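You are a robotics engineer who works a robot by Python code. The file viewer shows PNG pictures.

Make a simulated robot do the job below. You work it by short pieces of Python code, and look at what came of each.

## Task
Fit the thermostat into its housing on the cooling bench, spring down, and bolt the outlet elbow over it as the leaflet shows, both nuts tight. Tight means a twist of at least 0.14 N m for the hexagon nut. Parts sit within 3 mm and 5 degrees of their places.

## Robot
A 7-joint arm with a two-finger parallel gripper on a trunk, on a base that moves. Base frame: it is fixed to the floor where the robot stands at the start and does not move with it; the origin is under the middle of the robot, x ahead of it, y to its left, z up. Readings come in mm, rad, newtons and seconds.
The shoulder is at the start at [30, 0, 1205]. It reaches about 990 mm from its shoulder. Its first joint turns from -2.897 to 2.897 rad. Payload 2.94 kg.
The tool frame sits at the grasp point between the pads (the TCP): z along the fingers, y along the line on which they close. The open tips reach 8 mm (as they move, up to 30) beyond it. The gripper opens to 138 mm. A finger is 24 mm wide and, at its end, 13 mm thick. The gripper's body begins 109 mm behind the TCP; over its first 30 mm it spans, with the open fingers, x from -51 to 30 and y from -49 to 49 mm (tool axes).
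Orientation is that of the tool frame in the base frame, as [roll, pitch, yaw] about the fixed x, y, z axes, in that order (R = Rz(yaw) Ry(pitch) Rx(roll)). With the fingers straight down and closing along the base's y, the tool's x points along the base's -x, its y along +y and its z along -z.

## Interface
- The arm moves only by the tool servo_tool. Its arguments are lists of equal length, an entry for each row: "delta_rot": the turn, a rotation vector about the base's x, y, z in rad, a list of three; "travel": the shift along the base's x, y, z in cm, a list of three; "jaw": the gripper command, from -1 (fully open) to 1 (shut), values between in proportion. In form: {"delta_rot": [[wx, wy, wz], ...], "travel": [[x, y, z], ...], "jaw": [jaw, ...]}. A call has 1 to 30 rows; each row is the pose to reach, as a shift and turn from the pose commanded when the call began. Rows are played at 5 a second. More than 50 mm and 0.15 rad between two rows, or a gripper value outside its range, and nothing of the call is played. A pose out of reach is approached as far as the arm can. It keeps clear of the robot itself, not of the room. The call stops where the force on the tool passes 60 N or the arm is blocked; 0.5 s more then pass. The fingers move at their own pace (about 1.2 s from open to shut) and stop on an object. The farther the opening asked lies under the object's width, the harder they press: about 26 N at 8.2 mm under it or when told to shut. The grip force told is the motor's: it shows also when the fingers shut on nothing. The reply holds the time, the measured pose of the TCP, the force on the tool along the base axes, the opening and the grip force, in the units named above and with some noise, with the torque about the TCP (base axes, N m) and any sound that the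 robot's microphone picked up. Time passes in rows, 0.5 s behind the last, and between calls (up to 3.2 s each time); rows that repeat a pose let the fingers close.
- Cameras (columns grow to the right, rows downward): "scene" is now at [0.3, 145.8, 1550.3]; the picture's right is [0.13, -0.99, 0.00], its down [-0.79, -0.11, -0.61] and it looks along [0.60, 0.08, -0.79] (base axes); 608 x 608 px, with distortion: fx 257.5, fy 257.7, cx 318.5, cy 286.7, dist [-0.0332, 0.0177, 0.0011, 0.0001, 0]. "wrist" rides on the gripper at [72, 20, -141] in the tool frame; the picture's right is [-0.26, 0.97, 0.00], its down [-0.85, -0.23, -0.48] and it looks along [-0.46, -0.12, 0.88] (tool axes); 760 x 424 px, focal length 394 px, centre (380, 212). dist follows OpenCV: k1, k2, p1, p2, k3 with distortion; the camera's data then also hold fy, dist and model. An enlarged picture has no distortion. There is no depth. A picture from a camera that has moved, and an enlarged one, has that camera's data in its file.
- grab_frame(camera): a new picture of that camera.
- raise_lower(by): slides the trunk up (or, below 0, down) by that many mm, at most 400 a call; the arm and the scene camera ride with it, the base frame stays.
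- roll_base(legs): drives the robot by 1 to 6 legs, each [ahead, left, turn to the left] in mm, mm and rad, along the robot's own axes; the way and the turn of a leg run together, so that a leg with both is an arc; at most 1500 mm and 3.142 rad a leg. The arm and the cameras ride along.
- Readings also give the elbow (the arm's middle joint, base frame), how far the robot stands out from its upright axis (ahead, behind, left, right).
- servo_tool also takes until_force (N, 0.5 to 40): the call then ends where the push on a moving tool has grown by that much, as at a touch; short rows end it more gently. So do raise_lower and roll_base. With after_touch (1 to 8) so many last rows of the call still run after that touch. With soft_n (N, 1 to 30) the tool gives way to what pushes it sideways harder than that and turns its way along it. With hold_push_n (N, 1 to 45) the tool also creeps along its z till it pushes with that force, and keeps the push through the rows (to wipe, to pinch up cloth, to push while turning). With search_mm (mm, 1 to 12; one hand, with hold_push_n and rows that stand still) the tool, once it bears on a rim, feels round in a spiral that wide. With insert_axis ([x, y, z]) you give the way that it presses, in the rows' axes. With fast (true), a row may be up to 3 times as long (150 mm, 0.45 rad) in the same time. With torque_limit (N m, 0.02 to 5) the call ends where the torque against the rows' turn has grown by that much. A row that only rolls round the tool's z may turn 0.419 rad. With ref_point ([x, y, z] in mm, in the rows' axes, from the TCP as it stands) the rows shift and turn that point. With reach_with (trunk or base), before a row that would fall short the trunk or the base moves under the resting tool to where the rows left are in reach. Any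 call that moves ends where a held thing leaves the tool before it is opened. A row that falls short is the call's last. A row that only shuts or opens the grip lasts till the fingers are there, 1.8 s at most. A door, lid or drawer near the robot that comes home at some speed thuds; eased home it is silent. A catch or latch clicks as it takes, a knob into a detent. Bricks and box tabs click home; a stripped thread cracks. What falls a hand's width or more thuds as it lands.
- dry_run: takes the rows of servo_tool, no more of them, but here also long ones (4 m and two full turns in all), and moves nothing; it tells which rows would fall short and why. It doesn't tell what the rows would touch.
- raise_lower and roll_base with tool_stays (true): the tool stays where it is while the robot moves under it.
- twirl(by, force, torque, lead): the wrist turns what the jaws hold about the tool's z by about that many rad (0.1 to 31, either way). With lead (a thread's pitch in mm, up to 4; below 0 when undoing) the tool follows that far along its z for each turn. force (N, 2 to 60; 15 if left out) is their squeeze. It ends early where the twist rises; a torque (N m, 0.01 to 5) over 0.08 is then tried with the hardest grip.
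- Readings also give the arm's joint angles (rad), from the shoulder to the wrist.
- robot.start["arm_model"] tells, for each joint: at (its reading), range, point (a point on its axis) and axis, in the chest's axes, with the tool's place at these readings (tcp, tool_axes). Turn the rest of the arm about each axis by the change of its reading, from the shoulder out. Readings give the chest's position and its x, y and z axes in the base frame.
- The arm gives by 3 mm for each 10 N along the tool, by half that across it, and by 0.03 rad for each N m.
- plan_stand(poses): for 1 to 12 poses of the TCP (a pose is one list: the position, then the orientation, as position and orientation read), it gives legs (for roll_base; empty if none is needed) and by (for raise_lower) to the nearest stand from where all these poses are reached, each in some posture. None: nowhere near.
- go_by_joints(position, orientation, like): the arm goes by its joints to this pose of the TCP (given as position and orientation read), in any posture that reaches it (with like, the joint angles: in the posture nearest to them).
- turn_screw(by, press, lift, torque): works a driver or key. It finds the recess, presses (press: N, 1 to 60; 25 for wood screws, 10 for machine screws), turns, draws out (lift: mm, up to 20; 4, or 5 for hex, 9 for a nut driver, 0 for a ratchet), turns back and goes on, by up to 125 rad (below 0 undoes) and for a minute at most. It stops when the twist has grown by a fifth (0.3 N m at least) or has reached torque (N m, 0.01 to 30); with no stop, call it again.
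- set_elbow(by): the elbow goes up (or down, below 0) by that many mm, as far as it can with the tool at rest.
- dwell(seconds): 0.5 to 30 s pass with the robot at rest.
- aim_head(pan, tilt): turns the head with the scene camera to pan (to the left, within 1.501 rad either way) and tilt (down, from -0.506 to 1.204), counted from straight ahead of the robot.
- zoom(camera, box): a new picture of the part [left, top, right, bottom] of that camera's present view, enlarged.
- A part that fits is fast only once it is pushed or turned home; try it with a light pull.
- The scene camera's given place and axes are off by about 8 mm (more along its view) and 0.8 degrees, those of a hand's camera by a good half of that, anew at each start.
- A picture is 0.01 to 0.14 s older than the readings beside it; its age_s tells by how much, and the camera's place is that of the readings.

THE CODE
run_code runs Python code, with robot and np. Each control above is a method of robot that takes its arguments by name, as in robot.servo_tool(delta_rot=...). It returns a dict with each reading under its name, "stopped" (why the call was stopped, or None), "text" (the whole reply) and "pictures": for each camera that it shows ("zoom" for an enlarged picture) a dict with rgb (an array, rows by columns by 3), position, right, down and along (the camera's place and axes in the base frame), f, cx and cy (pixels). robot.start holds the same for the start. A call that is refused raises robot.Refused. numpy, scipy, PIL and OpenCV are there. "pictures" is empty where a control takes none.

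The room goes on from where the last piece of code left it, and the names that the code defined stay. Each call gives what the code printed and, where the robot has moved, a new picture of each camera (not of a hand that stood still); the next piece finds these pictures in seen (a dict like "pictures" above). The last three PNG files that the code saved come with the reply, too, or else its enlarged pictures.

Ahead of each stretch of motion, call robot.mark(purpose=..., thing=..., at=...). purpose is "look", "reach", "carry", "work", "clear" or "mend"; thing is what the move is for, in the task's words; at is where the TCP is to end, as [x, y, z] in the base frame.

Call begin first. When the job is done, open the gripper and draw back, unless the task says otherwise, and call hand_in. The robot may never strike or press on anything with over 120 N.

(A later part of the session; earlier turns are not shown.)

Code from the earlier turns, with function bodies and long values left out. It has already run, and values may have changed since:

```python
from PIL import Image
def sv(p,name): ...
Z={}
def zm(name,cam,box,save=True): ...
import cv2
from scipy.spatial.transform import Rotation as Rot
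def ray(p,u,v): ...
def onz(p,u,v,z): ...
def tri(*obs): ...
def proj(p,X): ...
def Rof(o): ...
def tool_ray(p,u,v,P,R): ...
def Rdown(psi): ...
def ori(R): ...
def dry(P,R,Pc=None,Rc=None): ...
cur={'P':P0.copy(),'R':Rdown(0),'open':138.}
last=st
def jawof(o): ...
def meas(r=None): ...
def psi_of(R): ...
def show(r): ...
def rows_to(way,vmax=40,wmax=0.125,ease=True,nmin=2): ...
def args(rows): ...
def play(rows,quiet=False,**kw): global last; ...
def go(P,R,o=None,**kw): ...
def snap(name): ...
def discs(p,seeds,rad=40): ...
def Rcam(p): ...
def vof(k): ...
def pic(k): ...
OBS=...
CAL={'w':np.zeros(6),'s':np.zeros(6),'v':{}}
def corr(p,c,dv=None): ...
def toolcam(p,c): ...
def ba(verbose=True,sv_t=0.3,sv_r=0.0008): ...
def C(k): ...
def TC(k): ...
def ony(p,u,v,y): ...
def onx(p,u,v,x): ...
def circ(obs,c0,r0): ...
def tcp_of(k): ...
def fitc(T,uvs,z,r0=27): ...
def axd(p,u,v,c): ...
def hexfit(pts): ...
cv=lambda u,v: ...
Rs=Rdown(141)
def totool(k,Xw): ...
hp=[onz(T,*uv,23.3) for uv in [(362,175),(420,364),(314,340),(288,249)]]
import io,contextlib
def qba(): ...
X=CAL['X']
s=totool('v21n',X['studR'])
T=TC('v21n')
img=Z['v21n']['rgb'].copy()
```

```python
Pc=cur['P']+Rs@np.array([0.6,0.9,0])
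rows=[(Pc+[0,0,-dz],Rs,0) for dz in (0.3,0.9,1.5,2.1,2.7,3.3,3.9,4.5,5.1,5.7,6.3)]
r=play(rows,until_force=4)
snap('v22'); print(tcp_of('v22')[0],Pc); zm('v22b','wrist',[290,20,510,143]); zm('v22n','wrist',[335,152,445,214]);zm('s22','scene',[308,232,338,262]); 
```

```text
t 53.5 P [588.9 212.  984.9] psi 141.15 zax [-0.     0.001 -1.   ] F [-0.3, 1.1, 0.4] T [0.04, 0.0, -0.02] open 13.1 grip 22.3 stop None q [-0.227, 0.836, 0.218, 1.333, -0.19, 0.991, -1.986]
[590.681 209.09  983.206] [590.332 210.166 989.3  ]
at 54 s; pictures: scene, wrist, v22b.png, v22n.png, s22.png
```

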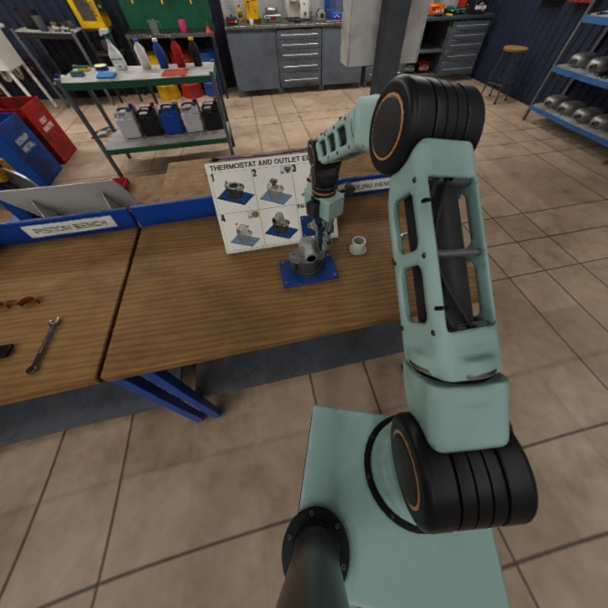

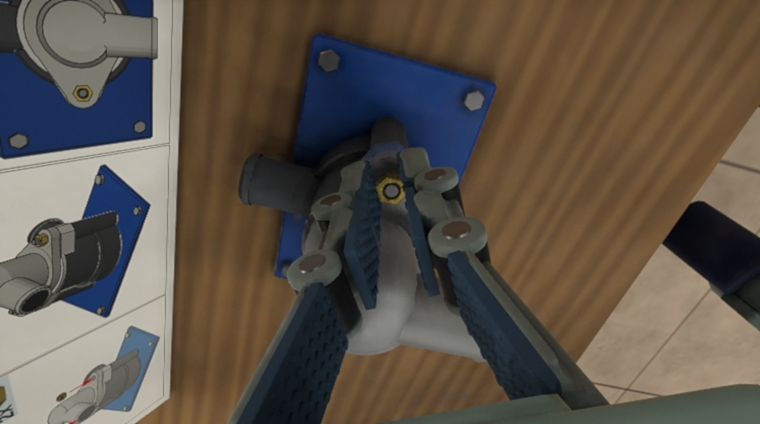

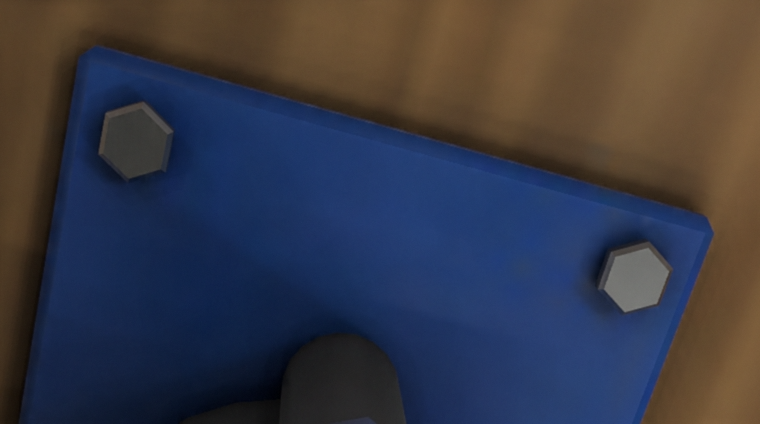

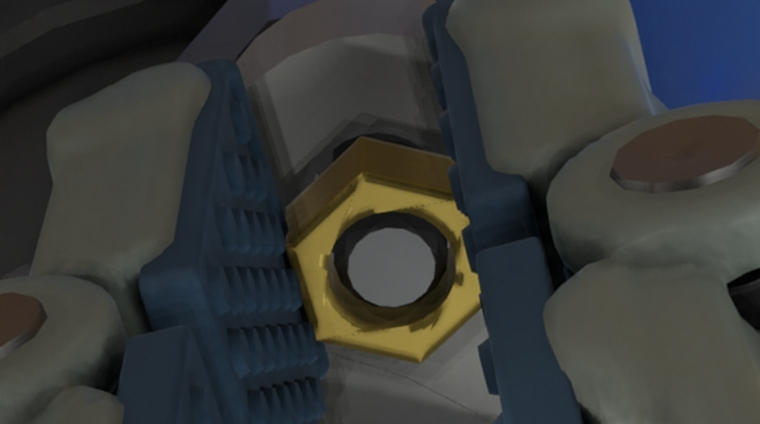

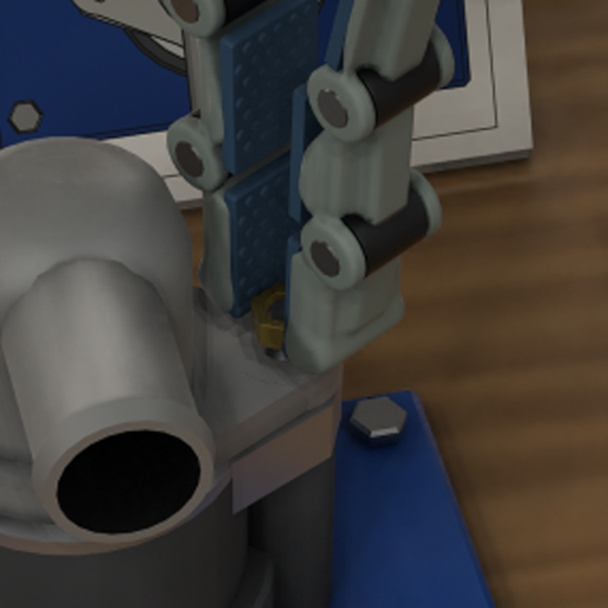

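```python
Pc=cur['P'].copy()
rows=[(Pc+[0,0,-dz],Rs,0) for dz in np.arange(1,13)*0.55]
r=play(rows,until_force=4)
snap('v23'); print(tcp_of('v23')[0],Pc); zm('v23b','wrist',[290,20,510,143]); zm('v23n','wrist',[335,152,445,214]);zm('s23','scene',[308,232,338,262]); 
```

```text
time: 54.8
position: [588.9, 212.0, 984.9]
orientation: [-3.141, 0.001, -0.678]
contact_force: [-0.1, 0.6, 0.2]
torque: [0.03, -0.02, 0.0]
opening: 13.1
grip_force: 22.4
joint angles: [-0.227, 0.838, 0.218, 1.333, -0.19, 0.993, -1.984]
elbow: [310.9, 72.5, 1415.6]
joints allow a turn about the tool's z of: [5.585, -1.396]
trunk travel left (down, up): [-423.0, 30.0]
robot x, y, heading: [1.0, -1.8, -0.005]
stands out: [654.0, 283.0, 283.0, 283.0]
chest position: [-0.7, 0.0, 1203.3]
chest axes: [[1.0, 0.0, 0.0], [0.0, 1.0, 0.0], [0.0, 0.0, 1.0]]
head pan, tilt: [0.133, 0.916]
stopped in row 4: the force on the tool changed by as much as was asked; the commanded pose now lies on the row's line, as far along as the tool got
t 54.8 P [588.9 212.  984.9] psi 141.15 zax [-0.     0.001 -1.   ] F [-0.1, 0.6, 0.2] T [0.03, -0.02, 0.0] open 13.1 grip 22.4 stop stopped in row 4: the force on the tool changed by as much as was asked; the commanded pose now lies on the row's line, as far along as the tool got q [-0.227, 0.838, 0.218, 1.333, -0.19, 0.993, -1.984]
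[590.764 209.152 983.194] [590.332 210.166 983.   ]
at 55 s; pictures: scene, wrist, v23b.png, v23n.png, s23.png
```

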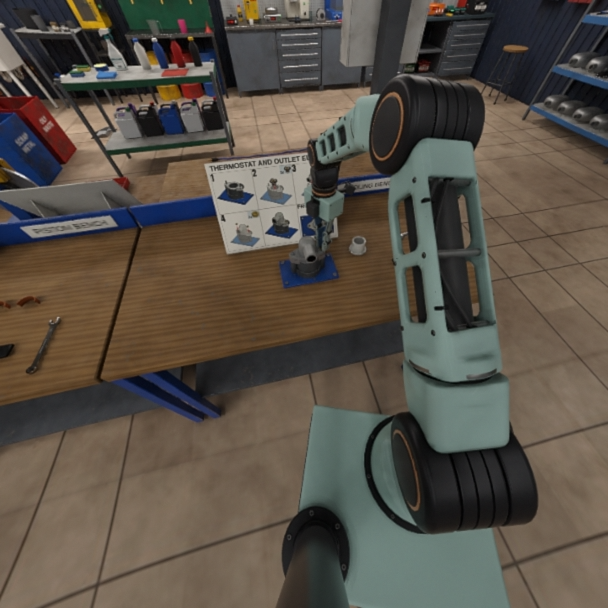

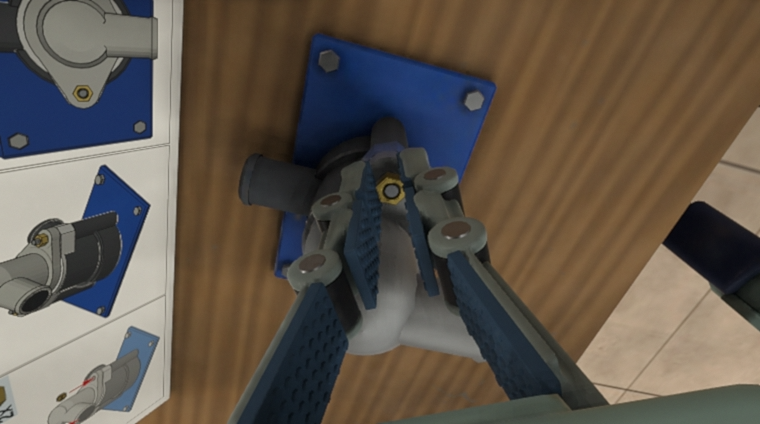

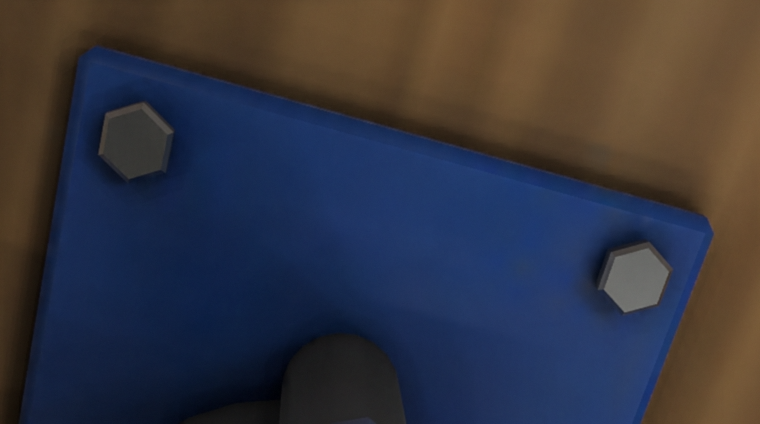

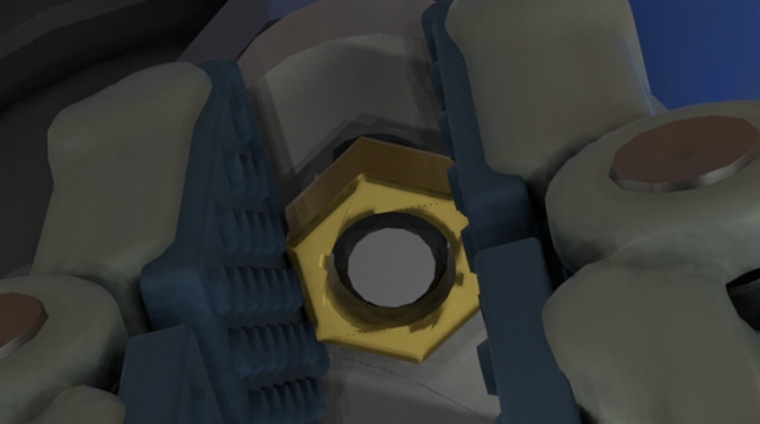

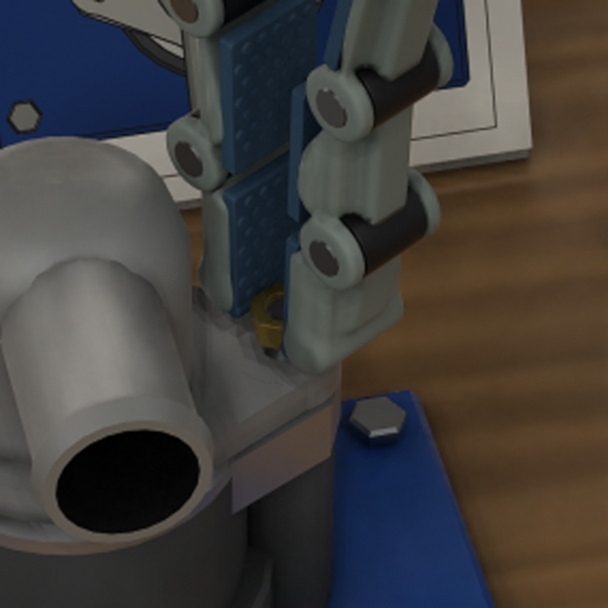

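```python
cur['P']=Pc.copy(); cur['R']=Rs
OFF=np.array([-4.65,0,0])
AX=cur['P']+Rs@OFF   # the stud's axis at TCP height, in commanded coordinates
print(AX)
def poseat(psi,z,off=None):
    R=Rdown(psi); P=np.r_[AX[:2],z]-R@(OFF if off is None else off); return P,R
robot.mark(purpose='work',thing='first nut',at=[float(AX[0]),float(AX[1]),979])
z0=982.2
rows=[poseat(141,z0)+(0,)]+[poseat(141-60*f,z0-0.21*f)+(0,) for f in np.arange(1,8)/7]
r=play(rows,torque_limit=0.1)
snap('v24'); print(tcp_of('v24')[0],cur['P']); zm('v24n','wrist',[335,152,445,214]);zm('s24','scene',[303,227,343,267]); 
```

```text
[586.718 213.092 983.   ]
t 56.9 P [584.9 210.7 983.6] psi 80.76 zax [ 0.    -0.002 -1.   ] F [1.0, -0.2, 2.9] T [0.0, -0.05, 0.01] open 13.1 grip 22.1 stop None q [-0.365, 0.813, -0.005, 1.356, 0.003, 0.97, -1.051]
[587.337 208.5   985.612] [585.991 208.499 981.99 ]
at 57 s; pictures: scene, wrist, v24n.png, s24.png
```

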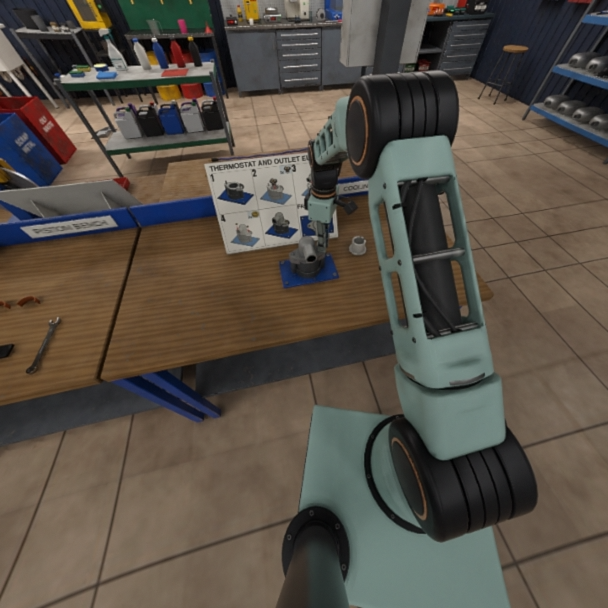

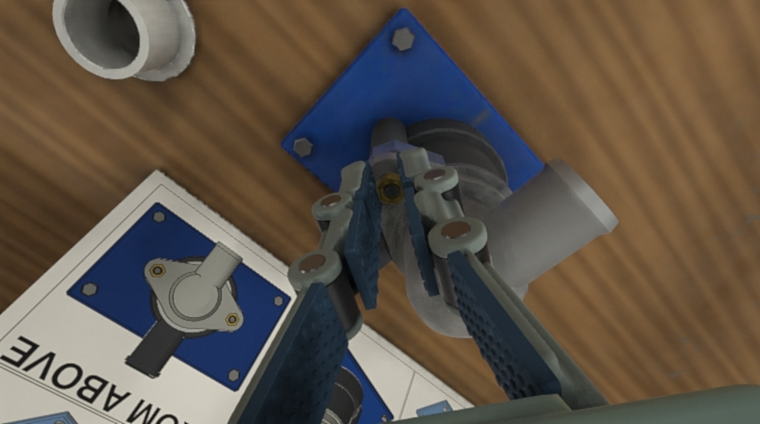

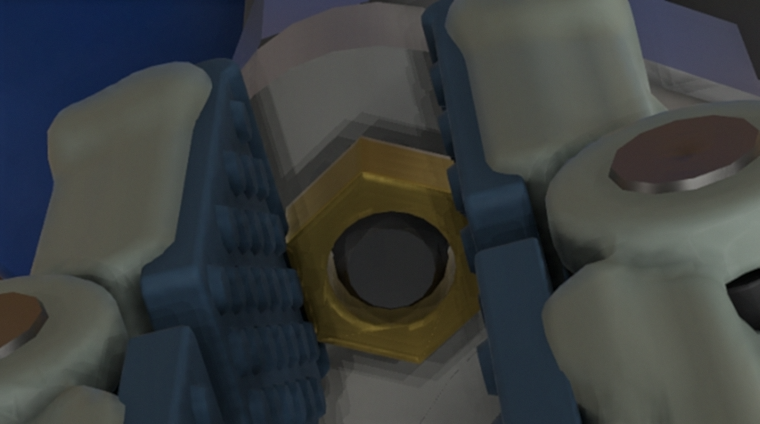

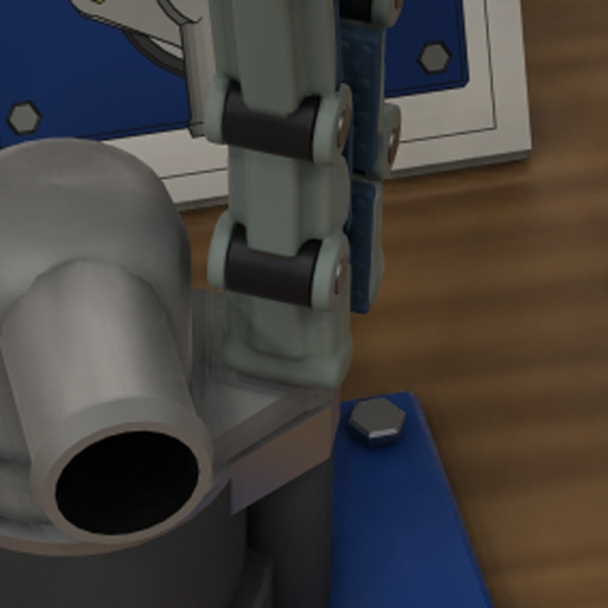

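```python
def play_ref(rows,**kw):
    """rows: (psi,z,opening) about the stud's axis"""
    global last
    ref=np.r_[AX[:2],cur['P'][2]]-cur['P']; p0=cur['psi']
    a=dict(delta_rot=[[0,0,float(np.radians(ps-p0))] for ps,z,o in rows],travel=[[0,0,float((z-cur['P'][2])/10)] for ps,z,o in rows],jaw=[jawof(o) for ps,z,o in rows],ref_point=ref.tolist())
    r=robot.servo_tool(**a,**kw); last=r
    ps,z,o=rows[-1]
    if r['stopped']:
        print(r['text']); ps=p0+((psi_of(meas(r)[1])-p0+180)%360-180)
    Rz=Rot.from_euler('z',ps-p0,degrees=True).as_matrix()
    cur['P']=np.r_[AX[:2],z]-Rz@ref; cur['R']=Rdown(ps); cur['psi']=ps; cur['open']=o
    return r
cur['psi']=81
PIT=1.25/6
FR=[0.15,0.5,0.85,1.0]
def brief(tag,r):
    P,R=meas(r); print(tag,'t',r['time'],P,'psi %.1f'%psi_of(R),'F',r['contact_force'],'T',r['torque'],'op',r['opening'],r['grip_force'],'STOP' if r['stopped'] else '')
def regrip(hi,z):
    p0=cur['psi']; zc=cur['P'][2]
    rows=[(p0,zc,21)]+[(p0+(hi-p0)*f,z,21) for f in FR]+[(hi,z,21),(hi,z,0)]
    r=play_ref(rows); return r
def turn(lo,z,push=0.8,lim=0.1,fr=FR):
    p0=cur['psi']
    rows=[(p0+(lo-p0)*f,z-push-PIT*f*(p0-lo)/60,0) for f in fr]
    return play_ref(rows,torque_limit=lim)
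k=1
try:
    r=regrip(141,983-PIT*k); brief('grip',r)
except robot.Refused as ex: print('refused',ex)
```

```text
grip t 59.0 [589.  211.7 983.2] psi 141.2 F [-0.9, 0.1, 0.3] T [0.0, 0.0, 0.0] op 13.1 25.9
at 59 s; pictures: scene, wrist
```

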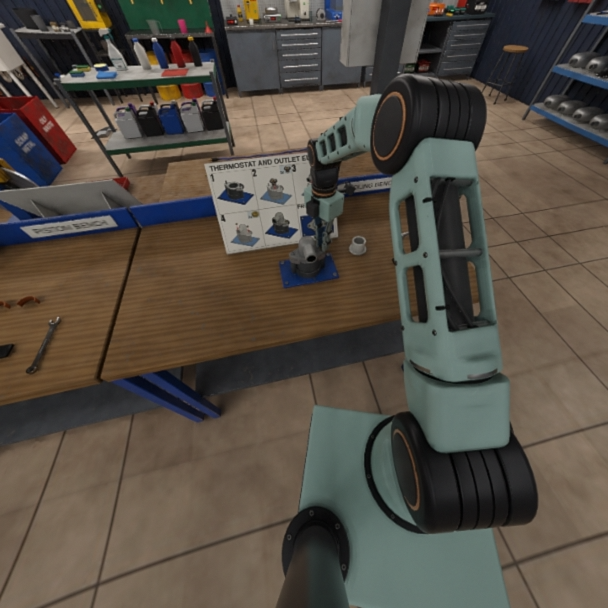

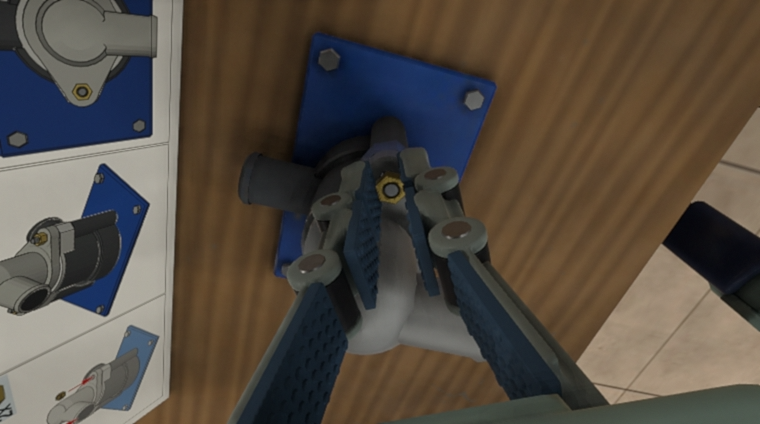

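```python
def strokes(n,hi,lo,zs,push=0.8):
    global k
    for i in range(n):
        r=turn(lo,zs-PIT*k,push); brief('turn%d'%k,r)
        if r['stopped']: return False
        k+=1
        r=regrip(hi,zs-PIT*k); brief('  grip',r)
        if r['stopped'] or not 12.3<r['opening']<13.8: return False
    return True
print(strokes(5,141,81,983))
zm('v25n','wrist',[335,152,445,214]);zm('s25','scene',[308,232,338,262]); 
```

```text
turn1 t 60.3 [585.7 208.  982. ] psi 80.9 F [1.5, 0.8, 2.1] T [0.03, -0.05, -0.01] op 13.1 26.1 
  grip t 62.7 [589.9 211.  982.9] psi 141.3 F [0.3, -0.3, -0.5] T [0.01, -0.01, 0.01] op 13.1 26.3 
turn2 t 64.0 [585.1 209.3 983. ] psi 80.7 F [2.0, 1.3, 3.2] T [0.08, -0.05, -0.01] op 13.1 26.2 
  grip t 66.6 [589.  210.1 983.3] psi 140.9 F [-0.6, -0.5, 0.5] T [-0.04, 0.06, 0.03] op 13.1 26.0 
turn3 t 67.8 [584.  210.4 982.6] psi 81.0 F [1.3, 0.7, -0.1] T [-0.03, -0.01, 0.01] op 13.1 25.8 
  grip t 70.1 [588.4 212.  982.7] psi 140.8 F [-0.4, -0.7, -0.1] T [-0.02, 0.03, 0.01] op 13.1 25.5 
turn4 t 71.3 [584.9 210.4 981.8] psi 80.9 F [-0.1, 1.3, -0.5] T [0.04, -0.01, 0.01] op 13.1 25.4 
  grip t 73.7 [590.4 211.2 983.4] psi 141.1 F [3.0, 0.8, -0.5] T [0.05, -0.1, 0.01] op 13.1 25.3 
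turn5 t 74.9 [585.4 208.2 983.8] psi 80.8 F [1.7, 0.6, 2.3] T [0.02, 0.01, -0.01] op 13.1 25.9 
  grip t 77.1 [589.8 212.  982. ] psi 141.0 F [-2.0, -1.3, 0.3] T [-0.03, 0.02, 0.0] op 13.1 25.3 
True
at 77 s; pictures: scene, wrist, v25n.png, s25.png
```

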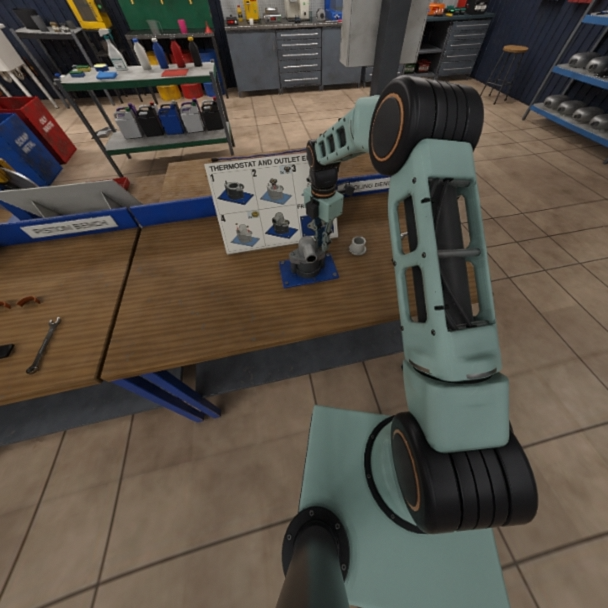

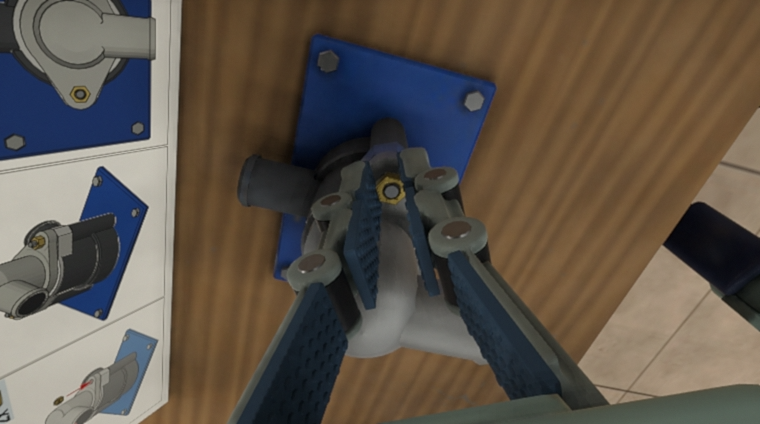

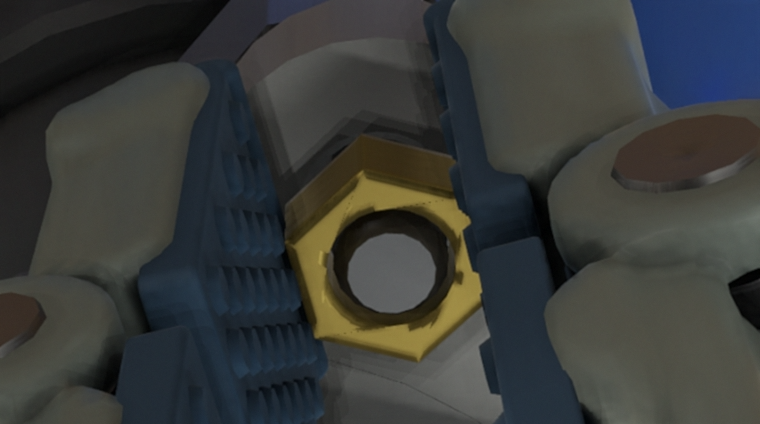

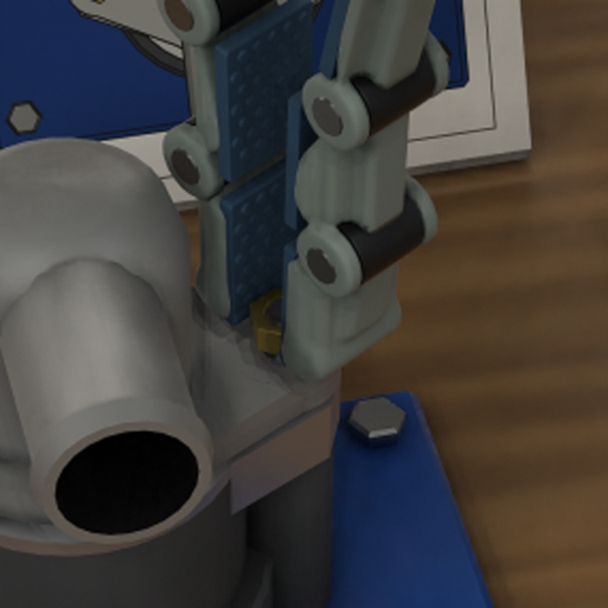

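```python
print(strokes(8,141,81,983.4,push=0.4))
zm('v26n','wrist',[335,152,445,214]);zm('s26','scene',[308,232,338,262]); print(k)
```

```text
turn6 t 78.3 [584.6 209.8 982.5] psi 81.0 F [-0.5, -0.3, 0.0] T [0.01, 0.02, -0.03] op 13.1 26.2 
  grip t 80.7 [589.4 210.5 982.9] psi 141.2 F [-0.7, -0.5, 0.5] T [0.01, 0.03, 0.02] op 13.1 25.9 
turn7 t 81.9 [586.1 210.2 981.4] psi 81.1 F [-1.2, 0.8, 0.5] T [0.05, 0.05, 0.05] op 13.1 26.4 
  grip t 84.0 [588.1 211.4 983.1] psi 141.2 F [-0.2, -0.2, -0.6] T [-0.02, -0.02, 0.02] op 13.1 25.5 
turn8 t 85.2 [585.7 210.9 982.7] psi 80.9 F [0.7, 3.6, 0.5] T [0.06, -0.04, 0.01] op 13.1 25.8 
  grip t 87.6 [589.2 211.9 982.4] psi 141.0 F [-1.3, -1.0, 0.2] T [-0.08, -0.01, 0.0] op 13.1 25.6 
turn9 t 88.8 [585.  209.9 982. ] psi 80.9 F [-0.6, -0.4, -0.3] T [0.03, 0.0, 0.01] op 13.1 26.0 
  grip t 91.1 [588.6 210.6 981.2] psi 141.3 F [0.8, -0.3, -0.4] T [0.01, -0.01, 0.02] op 13.1 25.9 
turn10 t 92.3 [585.5 209.2 982.8] psi 80.9 F [-1.9, -0.6, -0.1] T [-0.05, 0.04, 0.01] op 13.1 25.9 
  grip t 94.6 [589.4 210.3 981.4] psi 141.0 F [-1.1, -0.2, 0.2] T [-0.01, -0.03, -0.01] op 13.1 25.8 
turn11 t 95.8 [584.3 209.4 982.1] psi 80.8 F [-1.1, -1.2, 0.0] T [-0.04, -0.03, 0.01] op 13.1 25.8 
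  grip t 98.2 [589.6 211.1 982.3] psi 141.2 F [0.3, 0.3, -0.2] T [0.0, -0.01, 0.0] op 13.1 26.5 
turn12 t 99.5 [585.2 208.5 981.7] psi 81.0 F [-0.9, -0.7, 0.1] T [-0.04, 0.09, -0.01] op 13.1 25.7 
  grip t 101.6 [589.4 211.  980.7] psi 140.8 F [0.1, 0.1, 1.0] T [-0.02, -0.03, 0.03] op 13.1 26.0 
turn13 t 103.3 [585.3 210.3 980.2] psi 80.8 F [-2.0, -0.1, -0.2] T [-0.03, -0.01, 0.02] op 13.1 26.4 
  grip t 106.1 [590.4 209.4 982.2] psi 141.2 F [0.6, 0.2, -0.9] T [-0.03, 0.0, 0.02] op 13.1 26.2 
True
14
at 106 s; pictures: scene, wrist, v26n.png, s26.png
```

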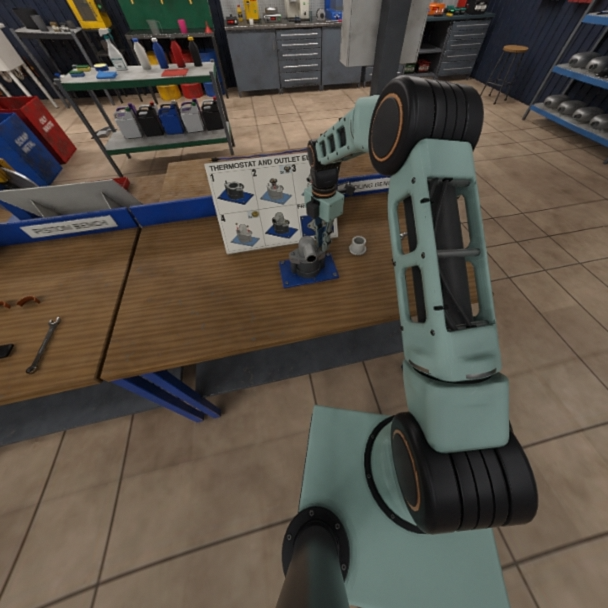

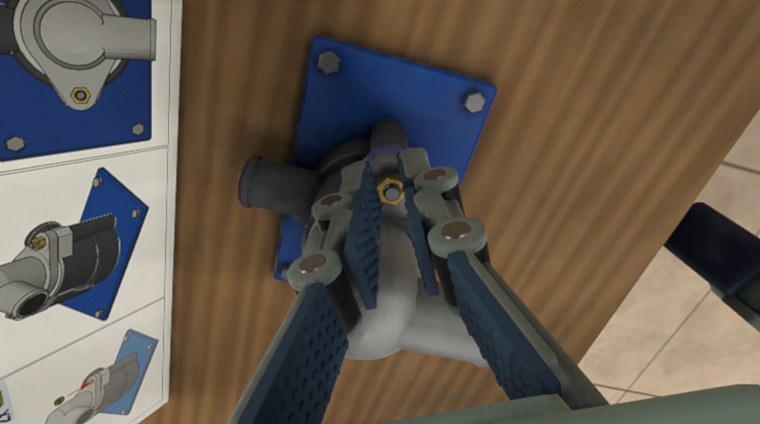

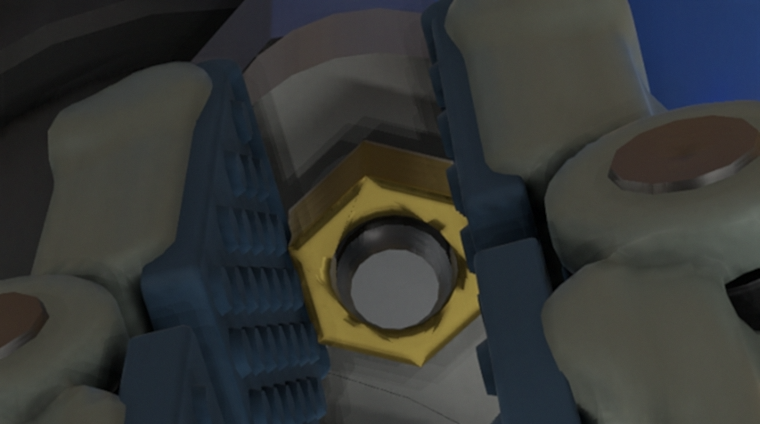

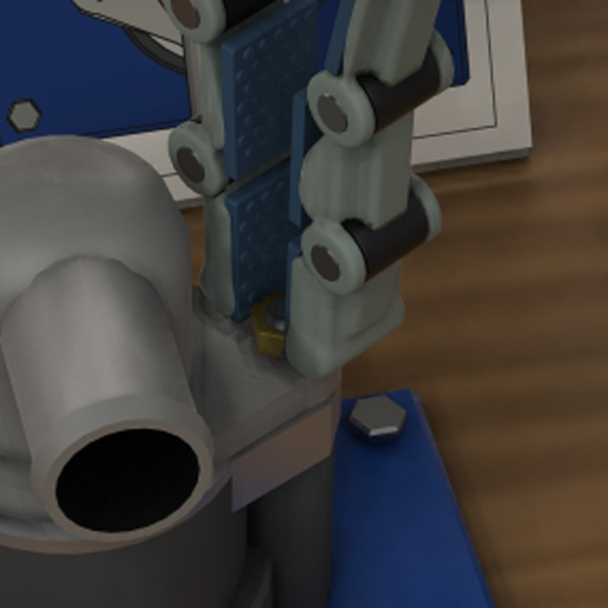

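```python
print(strokes(8,141,81,983.2,push=0.3))
zm('v27n','wrist',[335,152,445,214]);zm('s27','scene',[308,232,338,262]); print(k,cur)
```

```text
turn14 t 107.3 [584.9 208.6 981.6] psi 81.0 F [-1.2, -2.0, 1.7] T [-0.01, -0.03, -0.02] op 13.1 26.6 
  grip t 109.6 [590.7 210.7 981.2] psi 140.9 F [-1.3, -2.6, 0.0] T [-0.07, 0.03, 0.0] op 13.1 26.0 
turn15 t 110.8 [585.9 208.4 980.4] psi 81.0 F [-2.1, -2.8, 0.4] T [-0.03, 0.06, 0.01] op 13.1 26.0 
  grip t 113.2 [589.4 210.7 981. ] psi 141.2 F [-1.1, -0.4, 0.1] T [-0.03, 0.03, 0.01] op 13.1 25.9 
turn16 t 114.6 [584.4 209.2 981. ] psi 80.9 F [0.7, 0.1, 0.7] T [0.0, 0.03, 0.07] op 13.1 26.2 
  grip t 116.8 [589.7 210.9 980.7] psi 141.2 F [-1.7, -0.7, 0.6] T [-0.01, 0.04, -0.01] op 13.1 26.3 
turn17 t 118.0 [585.7 210.2 980.5] psi 81.0 F [0.0, 0.5, 0.2] T [0.02, -0.02, 0.02] op 13.1 25.6 
  grip t 120.3 [590.3 210.8 980.6] psi 140.8 F [-1.6, -1.7, 0.2] T [0.0, 0.01, 0.02] op 13.1 25.7 
turn18 t 121.5 [585.1 209.5 980.6] psi 80.8 F [-2.2, -3.2, 0.0] T [-0.1, 0.03, 0.02] op 13.1 25.4 
  grip t 123.8 [589.5 211.9 980. ] psi 141.2 F [-0.9, -1.2, -0.1] T [-0.01, 0.03, 0.02] op 13.1 25.9 
turn19 t 125.0 [585.1 211.4 979.7] psi 80.9 F [-2.1, 2.3, -0.5] T [-0.02, 0.01, 0.04] op 13.1 25.7 
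  grip t 127.4 [589.5 209.9 978.6] psi 141.2 F [-0.1, -0.1, 0.3] T [-0.03, 0.04, -0.01] op 13.1 26.2 
turn20 t 128.6 [585.2 209.1 978.7] psi 80.9 F [-0.8, -1.5, -0.2] T [-0.11, -0.02, 0.01] op 13.1 25.9 
  grip t 131.0 [588.2 210.9 979.5] psi 141.0 F [-0.3, -1.2, 0.5] T [0.02, 0.01, 0.0] op 13.1 25.5 
turn21 t 132.2 [584.2 210.1 979.5] psi 80.9 F [0.8, -0.8, 0.6] T [0.02, -0.03, 0.01] op 13.1 26.3 
  grip t 134.5 [588.4 211.  980.9] psi 140.9 F [-0.7, -1.0, -0.1] T [0.01, -0.01, 0.01] op 13.1 26.0 
True
22 {'P': array([590.332, 210.166, 978.617]), 'R': array([[ 0.777, -0.629,  0.   ],
       [-0.629, -0.777,  0.   ],
       [ 0.   ,  0.   , -1.   ]]), 'open': 0, 'psi': 141}
at 135 s; pictures: scene, wrist, v27n.png, s27.png
```

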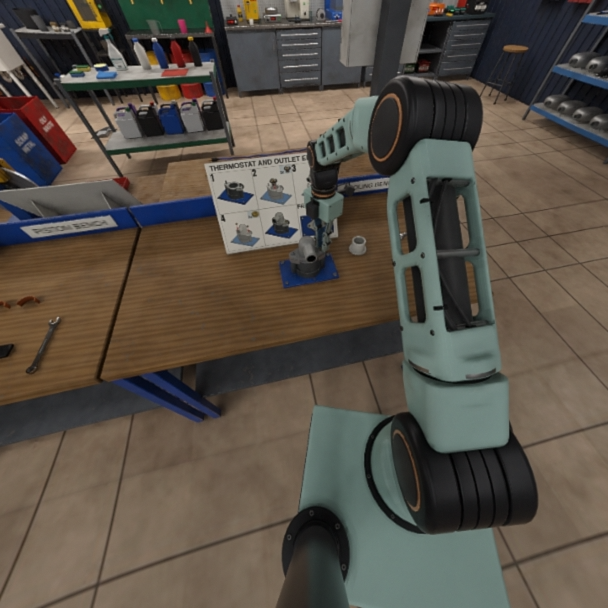

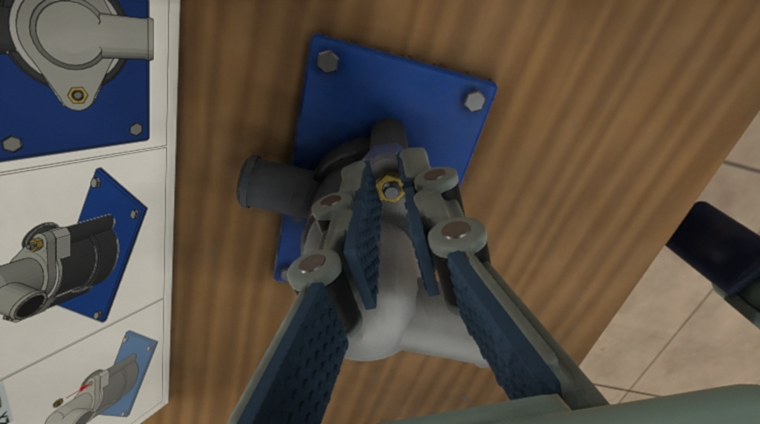

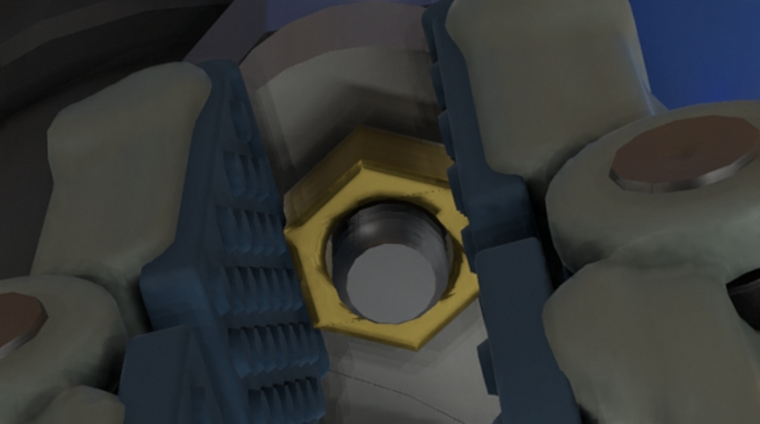

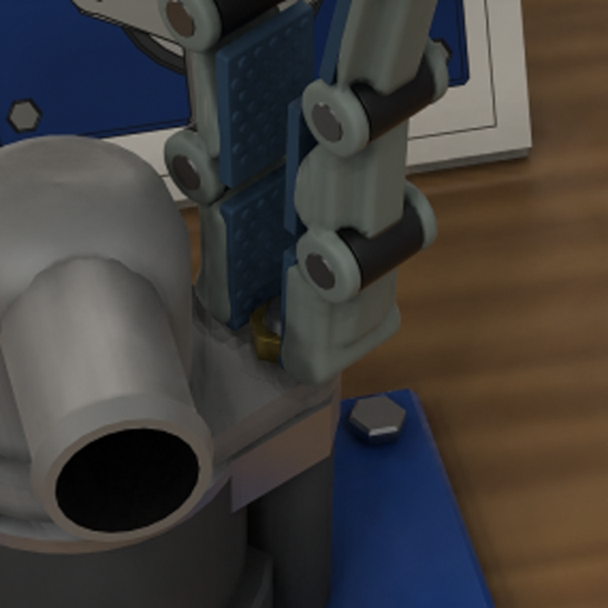

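```python
print(strokes(6,141,81,983.1,push=0.2))
zm('v28n','wrist',[335,152,445,214]);zm('s28','scene',[308,232,338,262]); print(k,cur)
```

```text
turn22 t 135.7 [584.2 210.  979.6] psi 80.9 F [1.7, -0.6, 0.7] T [0.01, -0.01, -0.01] op 13.1 26.3 
  grip t 138.0 [589.6 211.5 979.8] psi 141.0 F [-1.4, -1.6, -0.6] T [0.02, 0.0, 0.02] op 13.1 26.1 
turn23 t 139.2 [584.3 210.  979.9] psi 81.1 F [-2.7, -1.8, -0.2] T [-0.01, 0.04, 0.06] op 13.1 25.8 
  grip t 141.3 [589.2 210.4 979.5] psi 141.2 F [0.2, -0.1, 0.5] T [-0.04, 0.04, 0.03] op 13.1 25.5 
time: 142.4
position: [587.6, 211.0, 979.4]
orientation: [3.139, 0.001, -1.149]
contact_force: [-0.5, 1.6, 0.8]
torque: [0.01, 0.06, -0.08]
opening: 13.1
grip_force: 26.5
joint angles: [-0.274, 0.834, 0.138, 1.342, -0.119, 0.976, -1.557]
elbow: [307.3, 85.5, 1420.4]
joints allow a turn about the tool's z of: [5.236, -1.92]
trunk travel left (down, up): [-424.0, 30.0]
robot x, y, heading: [1.0, -1.8, -0.005]
stands out: [644.0, 283.0, 283.0, 283.0]
chest position: [0.6, -0.3, 1203.5]
chest axes: [[1.0, 0.0002, 0.0], [-0.0002, 1.0, -0.0001], [0.0, 0.0001, 1.0]]
head pan, tilt: [0.133, 0.916]
stopped in row 4: the torque grew by the amount asked; the commanded pose is now the measured one
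turn24 t 142.4 [587.6 211.  979.4] psi 114.2 F [-0.5, 1.6, 0.8] T [0.01, 0.06, -0.08] op 13.1 26.5 STOP
False
24 {'P': array([588.622, 208.85 , 977.692]), 'R': array([[ 0.409, -0.912,  0.   ],
       [-0.912, -0.409,  0.   ],
       [ 0.   ,  0.   , -1.   ]]), 'open': 0, 'psi': np.float64(114.16714933946844)}
at 142 s; pictures: scene, wrist, v28n.png, s28.png
```

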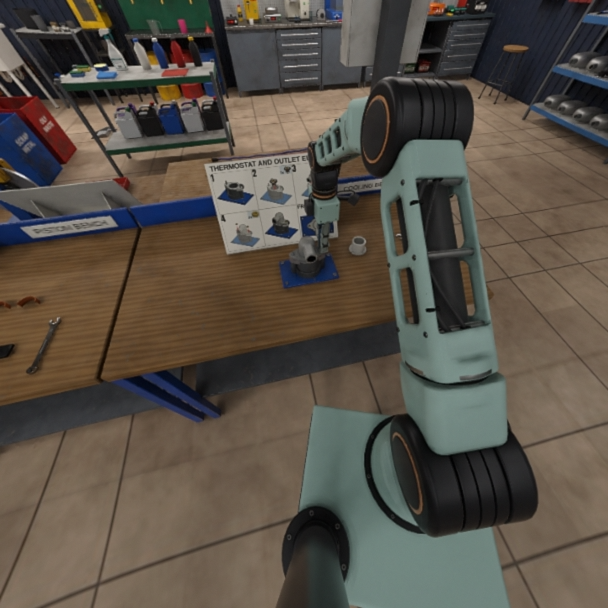

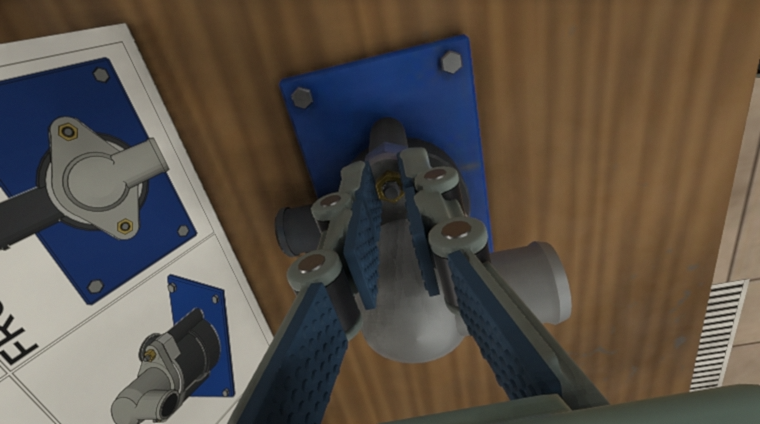

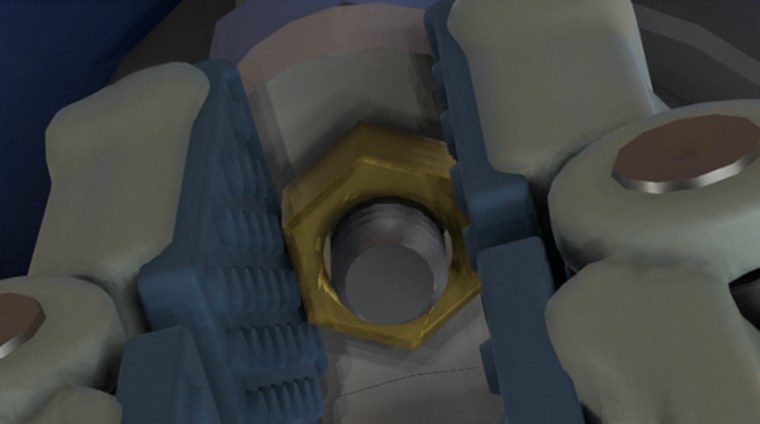

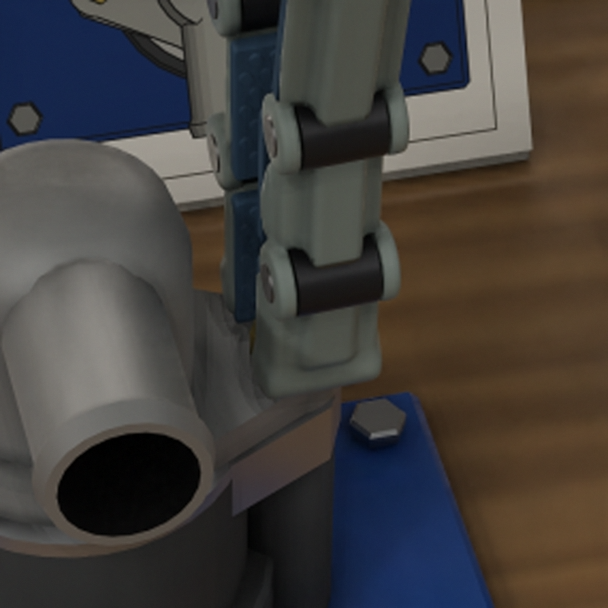

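```python
p0=cur['psi']; zc=cur['P'][2]
rows=[(p0-1.0*i,zc,0) for i in range(1,26)]
r=play_ref(rows,torque_limit=0.28); brief('tight',r)
zm('v29n','wrist',[335,152,445,214]);
```

```text
tight t 150.1 [585.9 209.4 980.5] psi 89.8 F [0.6, 1.1, 0.6] T [0.04, -0.01, 0.19] op 15.0 25.9
at 150 s; pictures: scene, wrist, v29n.png
```

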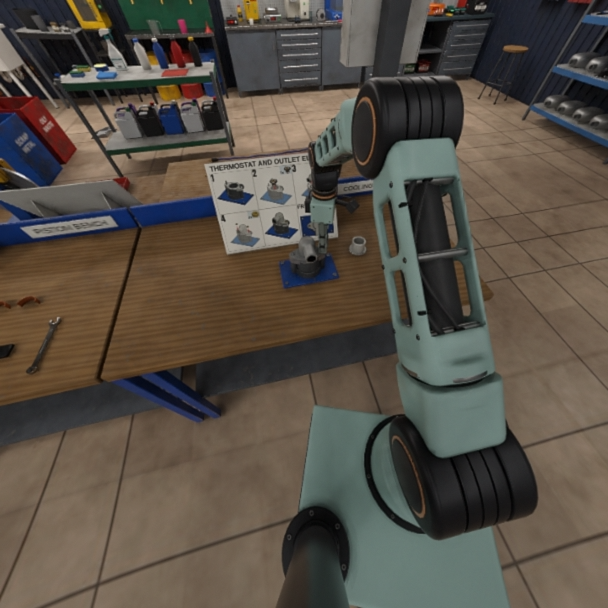

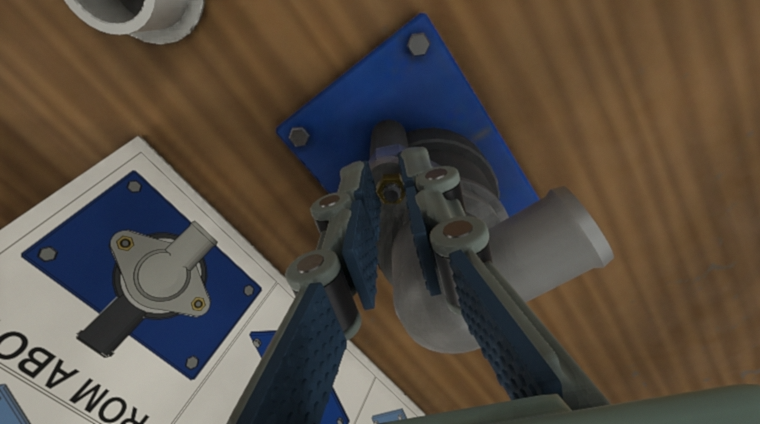

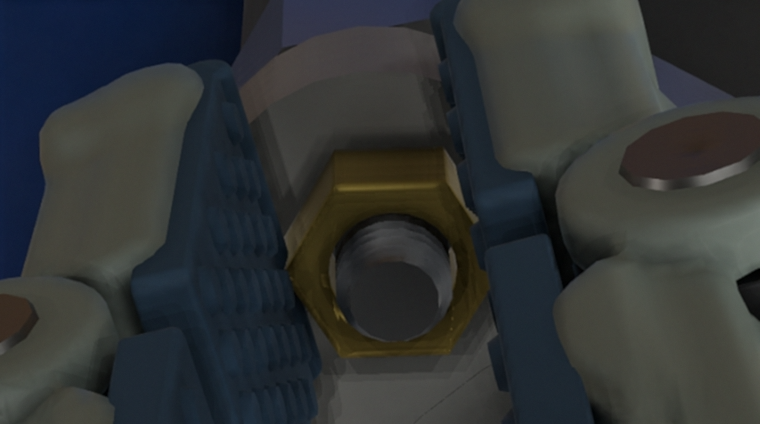

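```python
r=robot.dwell(seconds=1.0); print(r['text'])
```

```text
time: 151.1
position: [585.9, 209.4, 980.4]
orientation: [-3.141, -0.002, -1.576]
contact_force: [0.4, -0.3, -1.0]
mean force: [-0.73, -0.1, 0.16]
torque: [0.01, 0.0, 0.11]
opening: 15.0
grip_force: 25.4
joint angles: [-0.332, 0.824, 0.045, 1.356, -0.042, 0.963, -1.18]
elbow: [300.1, 95.4, 1421.4]
trunk travel left (down, up): [-424.0, 30.0]
robot x, y, heading: [1.0, -1.8, -0.005]
stands out: [635.0, 283.0, 283.0, 283.0]
chest position: [0.6, -0.4, 1203.5]
chest axes: [[1.0, 0.0, 0.0], [0.0, 1.0, 0.0], [0.0, 0.0, 1.0]]
head pan, tilt: [0.133, 0.916]
at 151 s; pictures: scene, wrist
```

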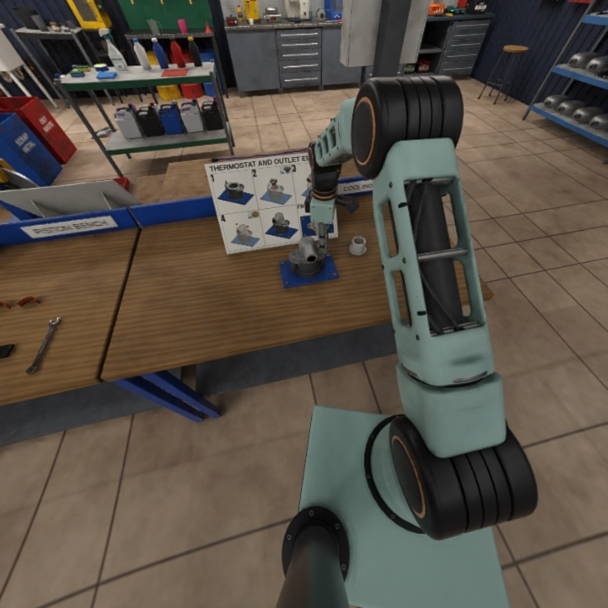

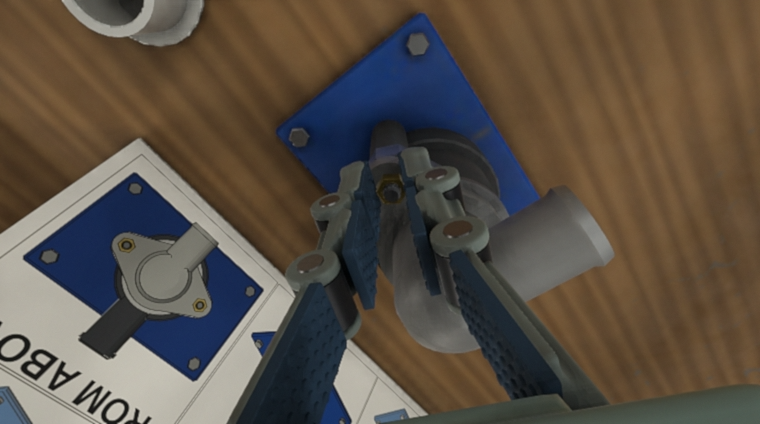

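```python
T=TC('v29n'); hp=[onz(T,*uv,23.5) for uv in [(336,186),(441,186),(449,354),(337,355),(290,272)]]
c=(hp[0]+hp[2]+hp[1]+hp[3])/4; d=np.array(hp)[:,:2]-c[:2]; a=np.degrees(np.angle(np.exp(6j*np.arctan2(d[:,1],d[:,0])).sum())/6); print(c,a)
psn=89.8-a; print('flats at',psn)
zc=cur['P'][2]; p0=cur['psi']
r=play_ref([(p0,zc,20),(psn,zc-0.5,20),(psn,zc-0.5,20),(psn,zc-0.5,0)]); brief('grip',r)
zm('v30n','wrist',[335,152,445,214])
r=play_ref([(psn-2.0*i,zc-0.5,0) for i in range(1,9)],torque_limit=0.22); brief('nip',r)
zm('v31n','wrist',[335,152,445,214]);
```

```text
[-4.838 -0.181 23.5  ] -15.951296944081808
flats at 105.7512969440818
grip t 152.9 [586.6 209.1 979.1] psi 106.1 F [-2.1, -0.6, -0.8] T [-0.02, 0.11, 0.02] op 13.2 25.9 
time: 153.9
position: [586.6, 208.8, 979.1]
orientation: [3.134, -0.003, -1.327]
contact_force: [-0.6, 0.4, 0.2]
torque: [0.04, -0.04, 0.07]
opening: 13.2
grip_force: 25.3
joint angles: [-0.293, 0.834, 0.108, 1.339, -0.098, 0.981, -1.395]
elbow: [303.7, 89.3, 1419.3]
joints allow a turn about the tool's z of: [5.061, -2.094]
trunk travel left (down, up): [-424.0, 30.0]
robot x, y, heading: [1.0, -1.8, -0.005]
stands out: [642.0, 283.0, 283.0, 283.0]
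chest position: [0.6, -0.4, 1203.5]
chest axes: [[1.0, 0.0, 0.0001], [0.0, 1.0, 0.0], [-0.0001, 0.0, 1.0]]
head pan, tilt: [0.133, 0.916]
stopped in row 3: the torque grew by the amount asked; the commanded pose is now the measured one
nip t 153.9 [586.6 208.8 979.1] psi 104.0 F [-0.6, 0.4, 0.2] T [0.04, -0.04, 0.07] op 13.2 25.3 STOP
at 154 s; pictures: scene, wrist, v30n.png, v31n.png
```

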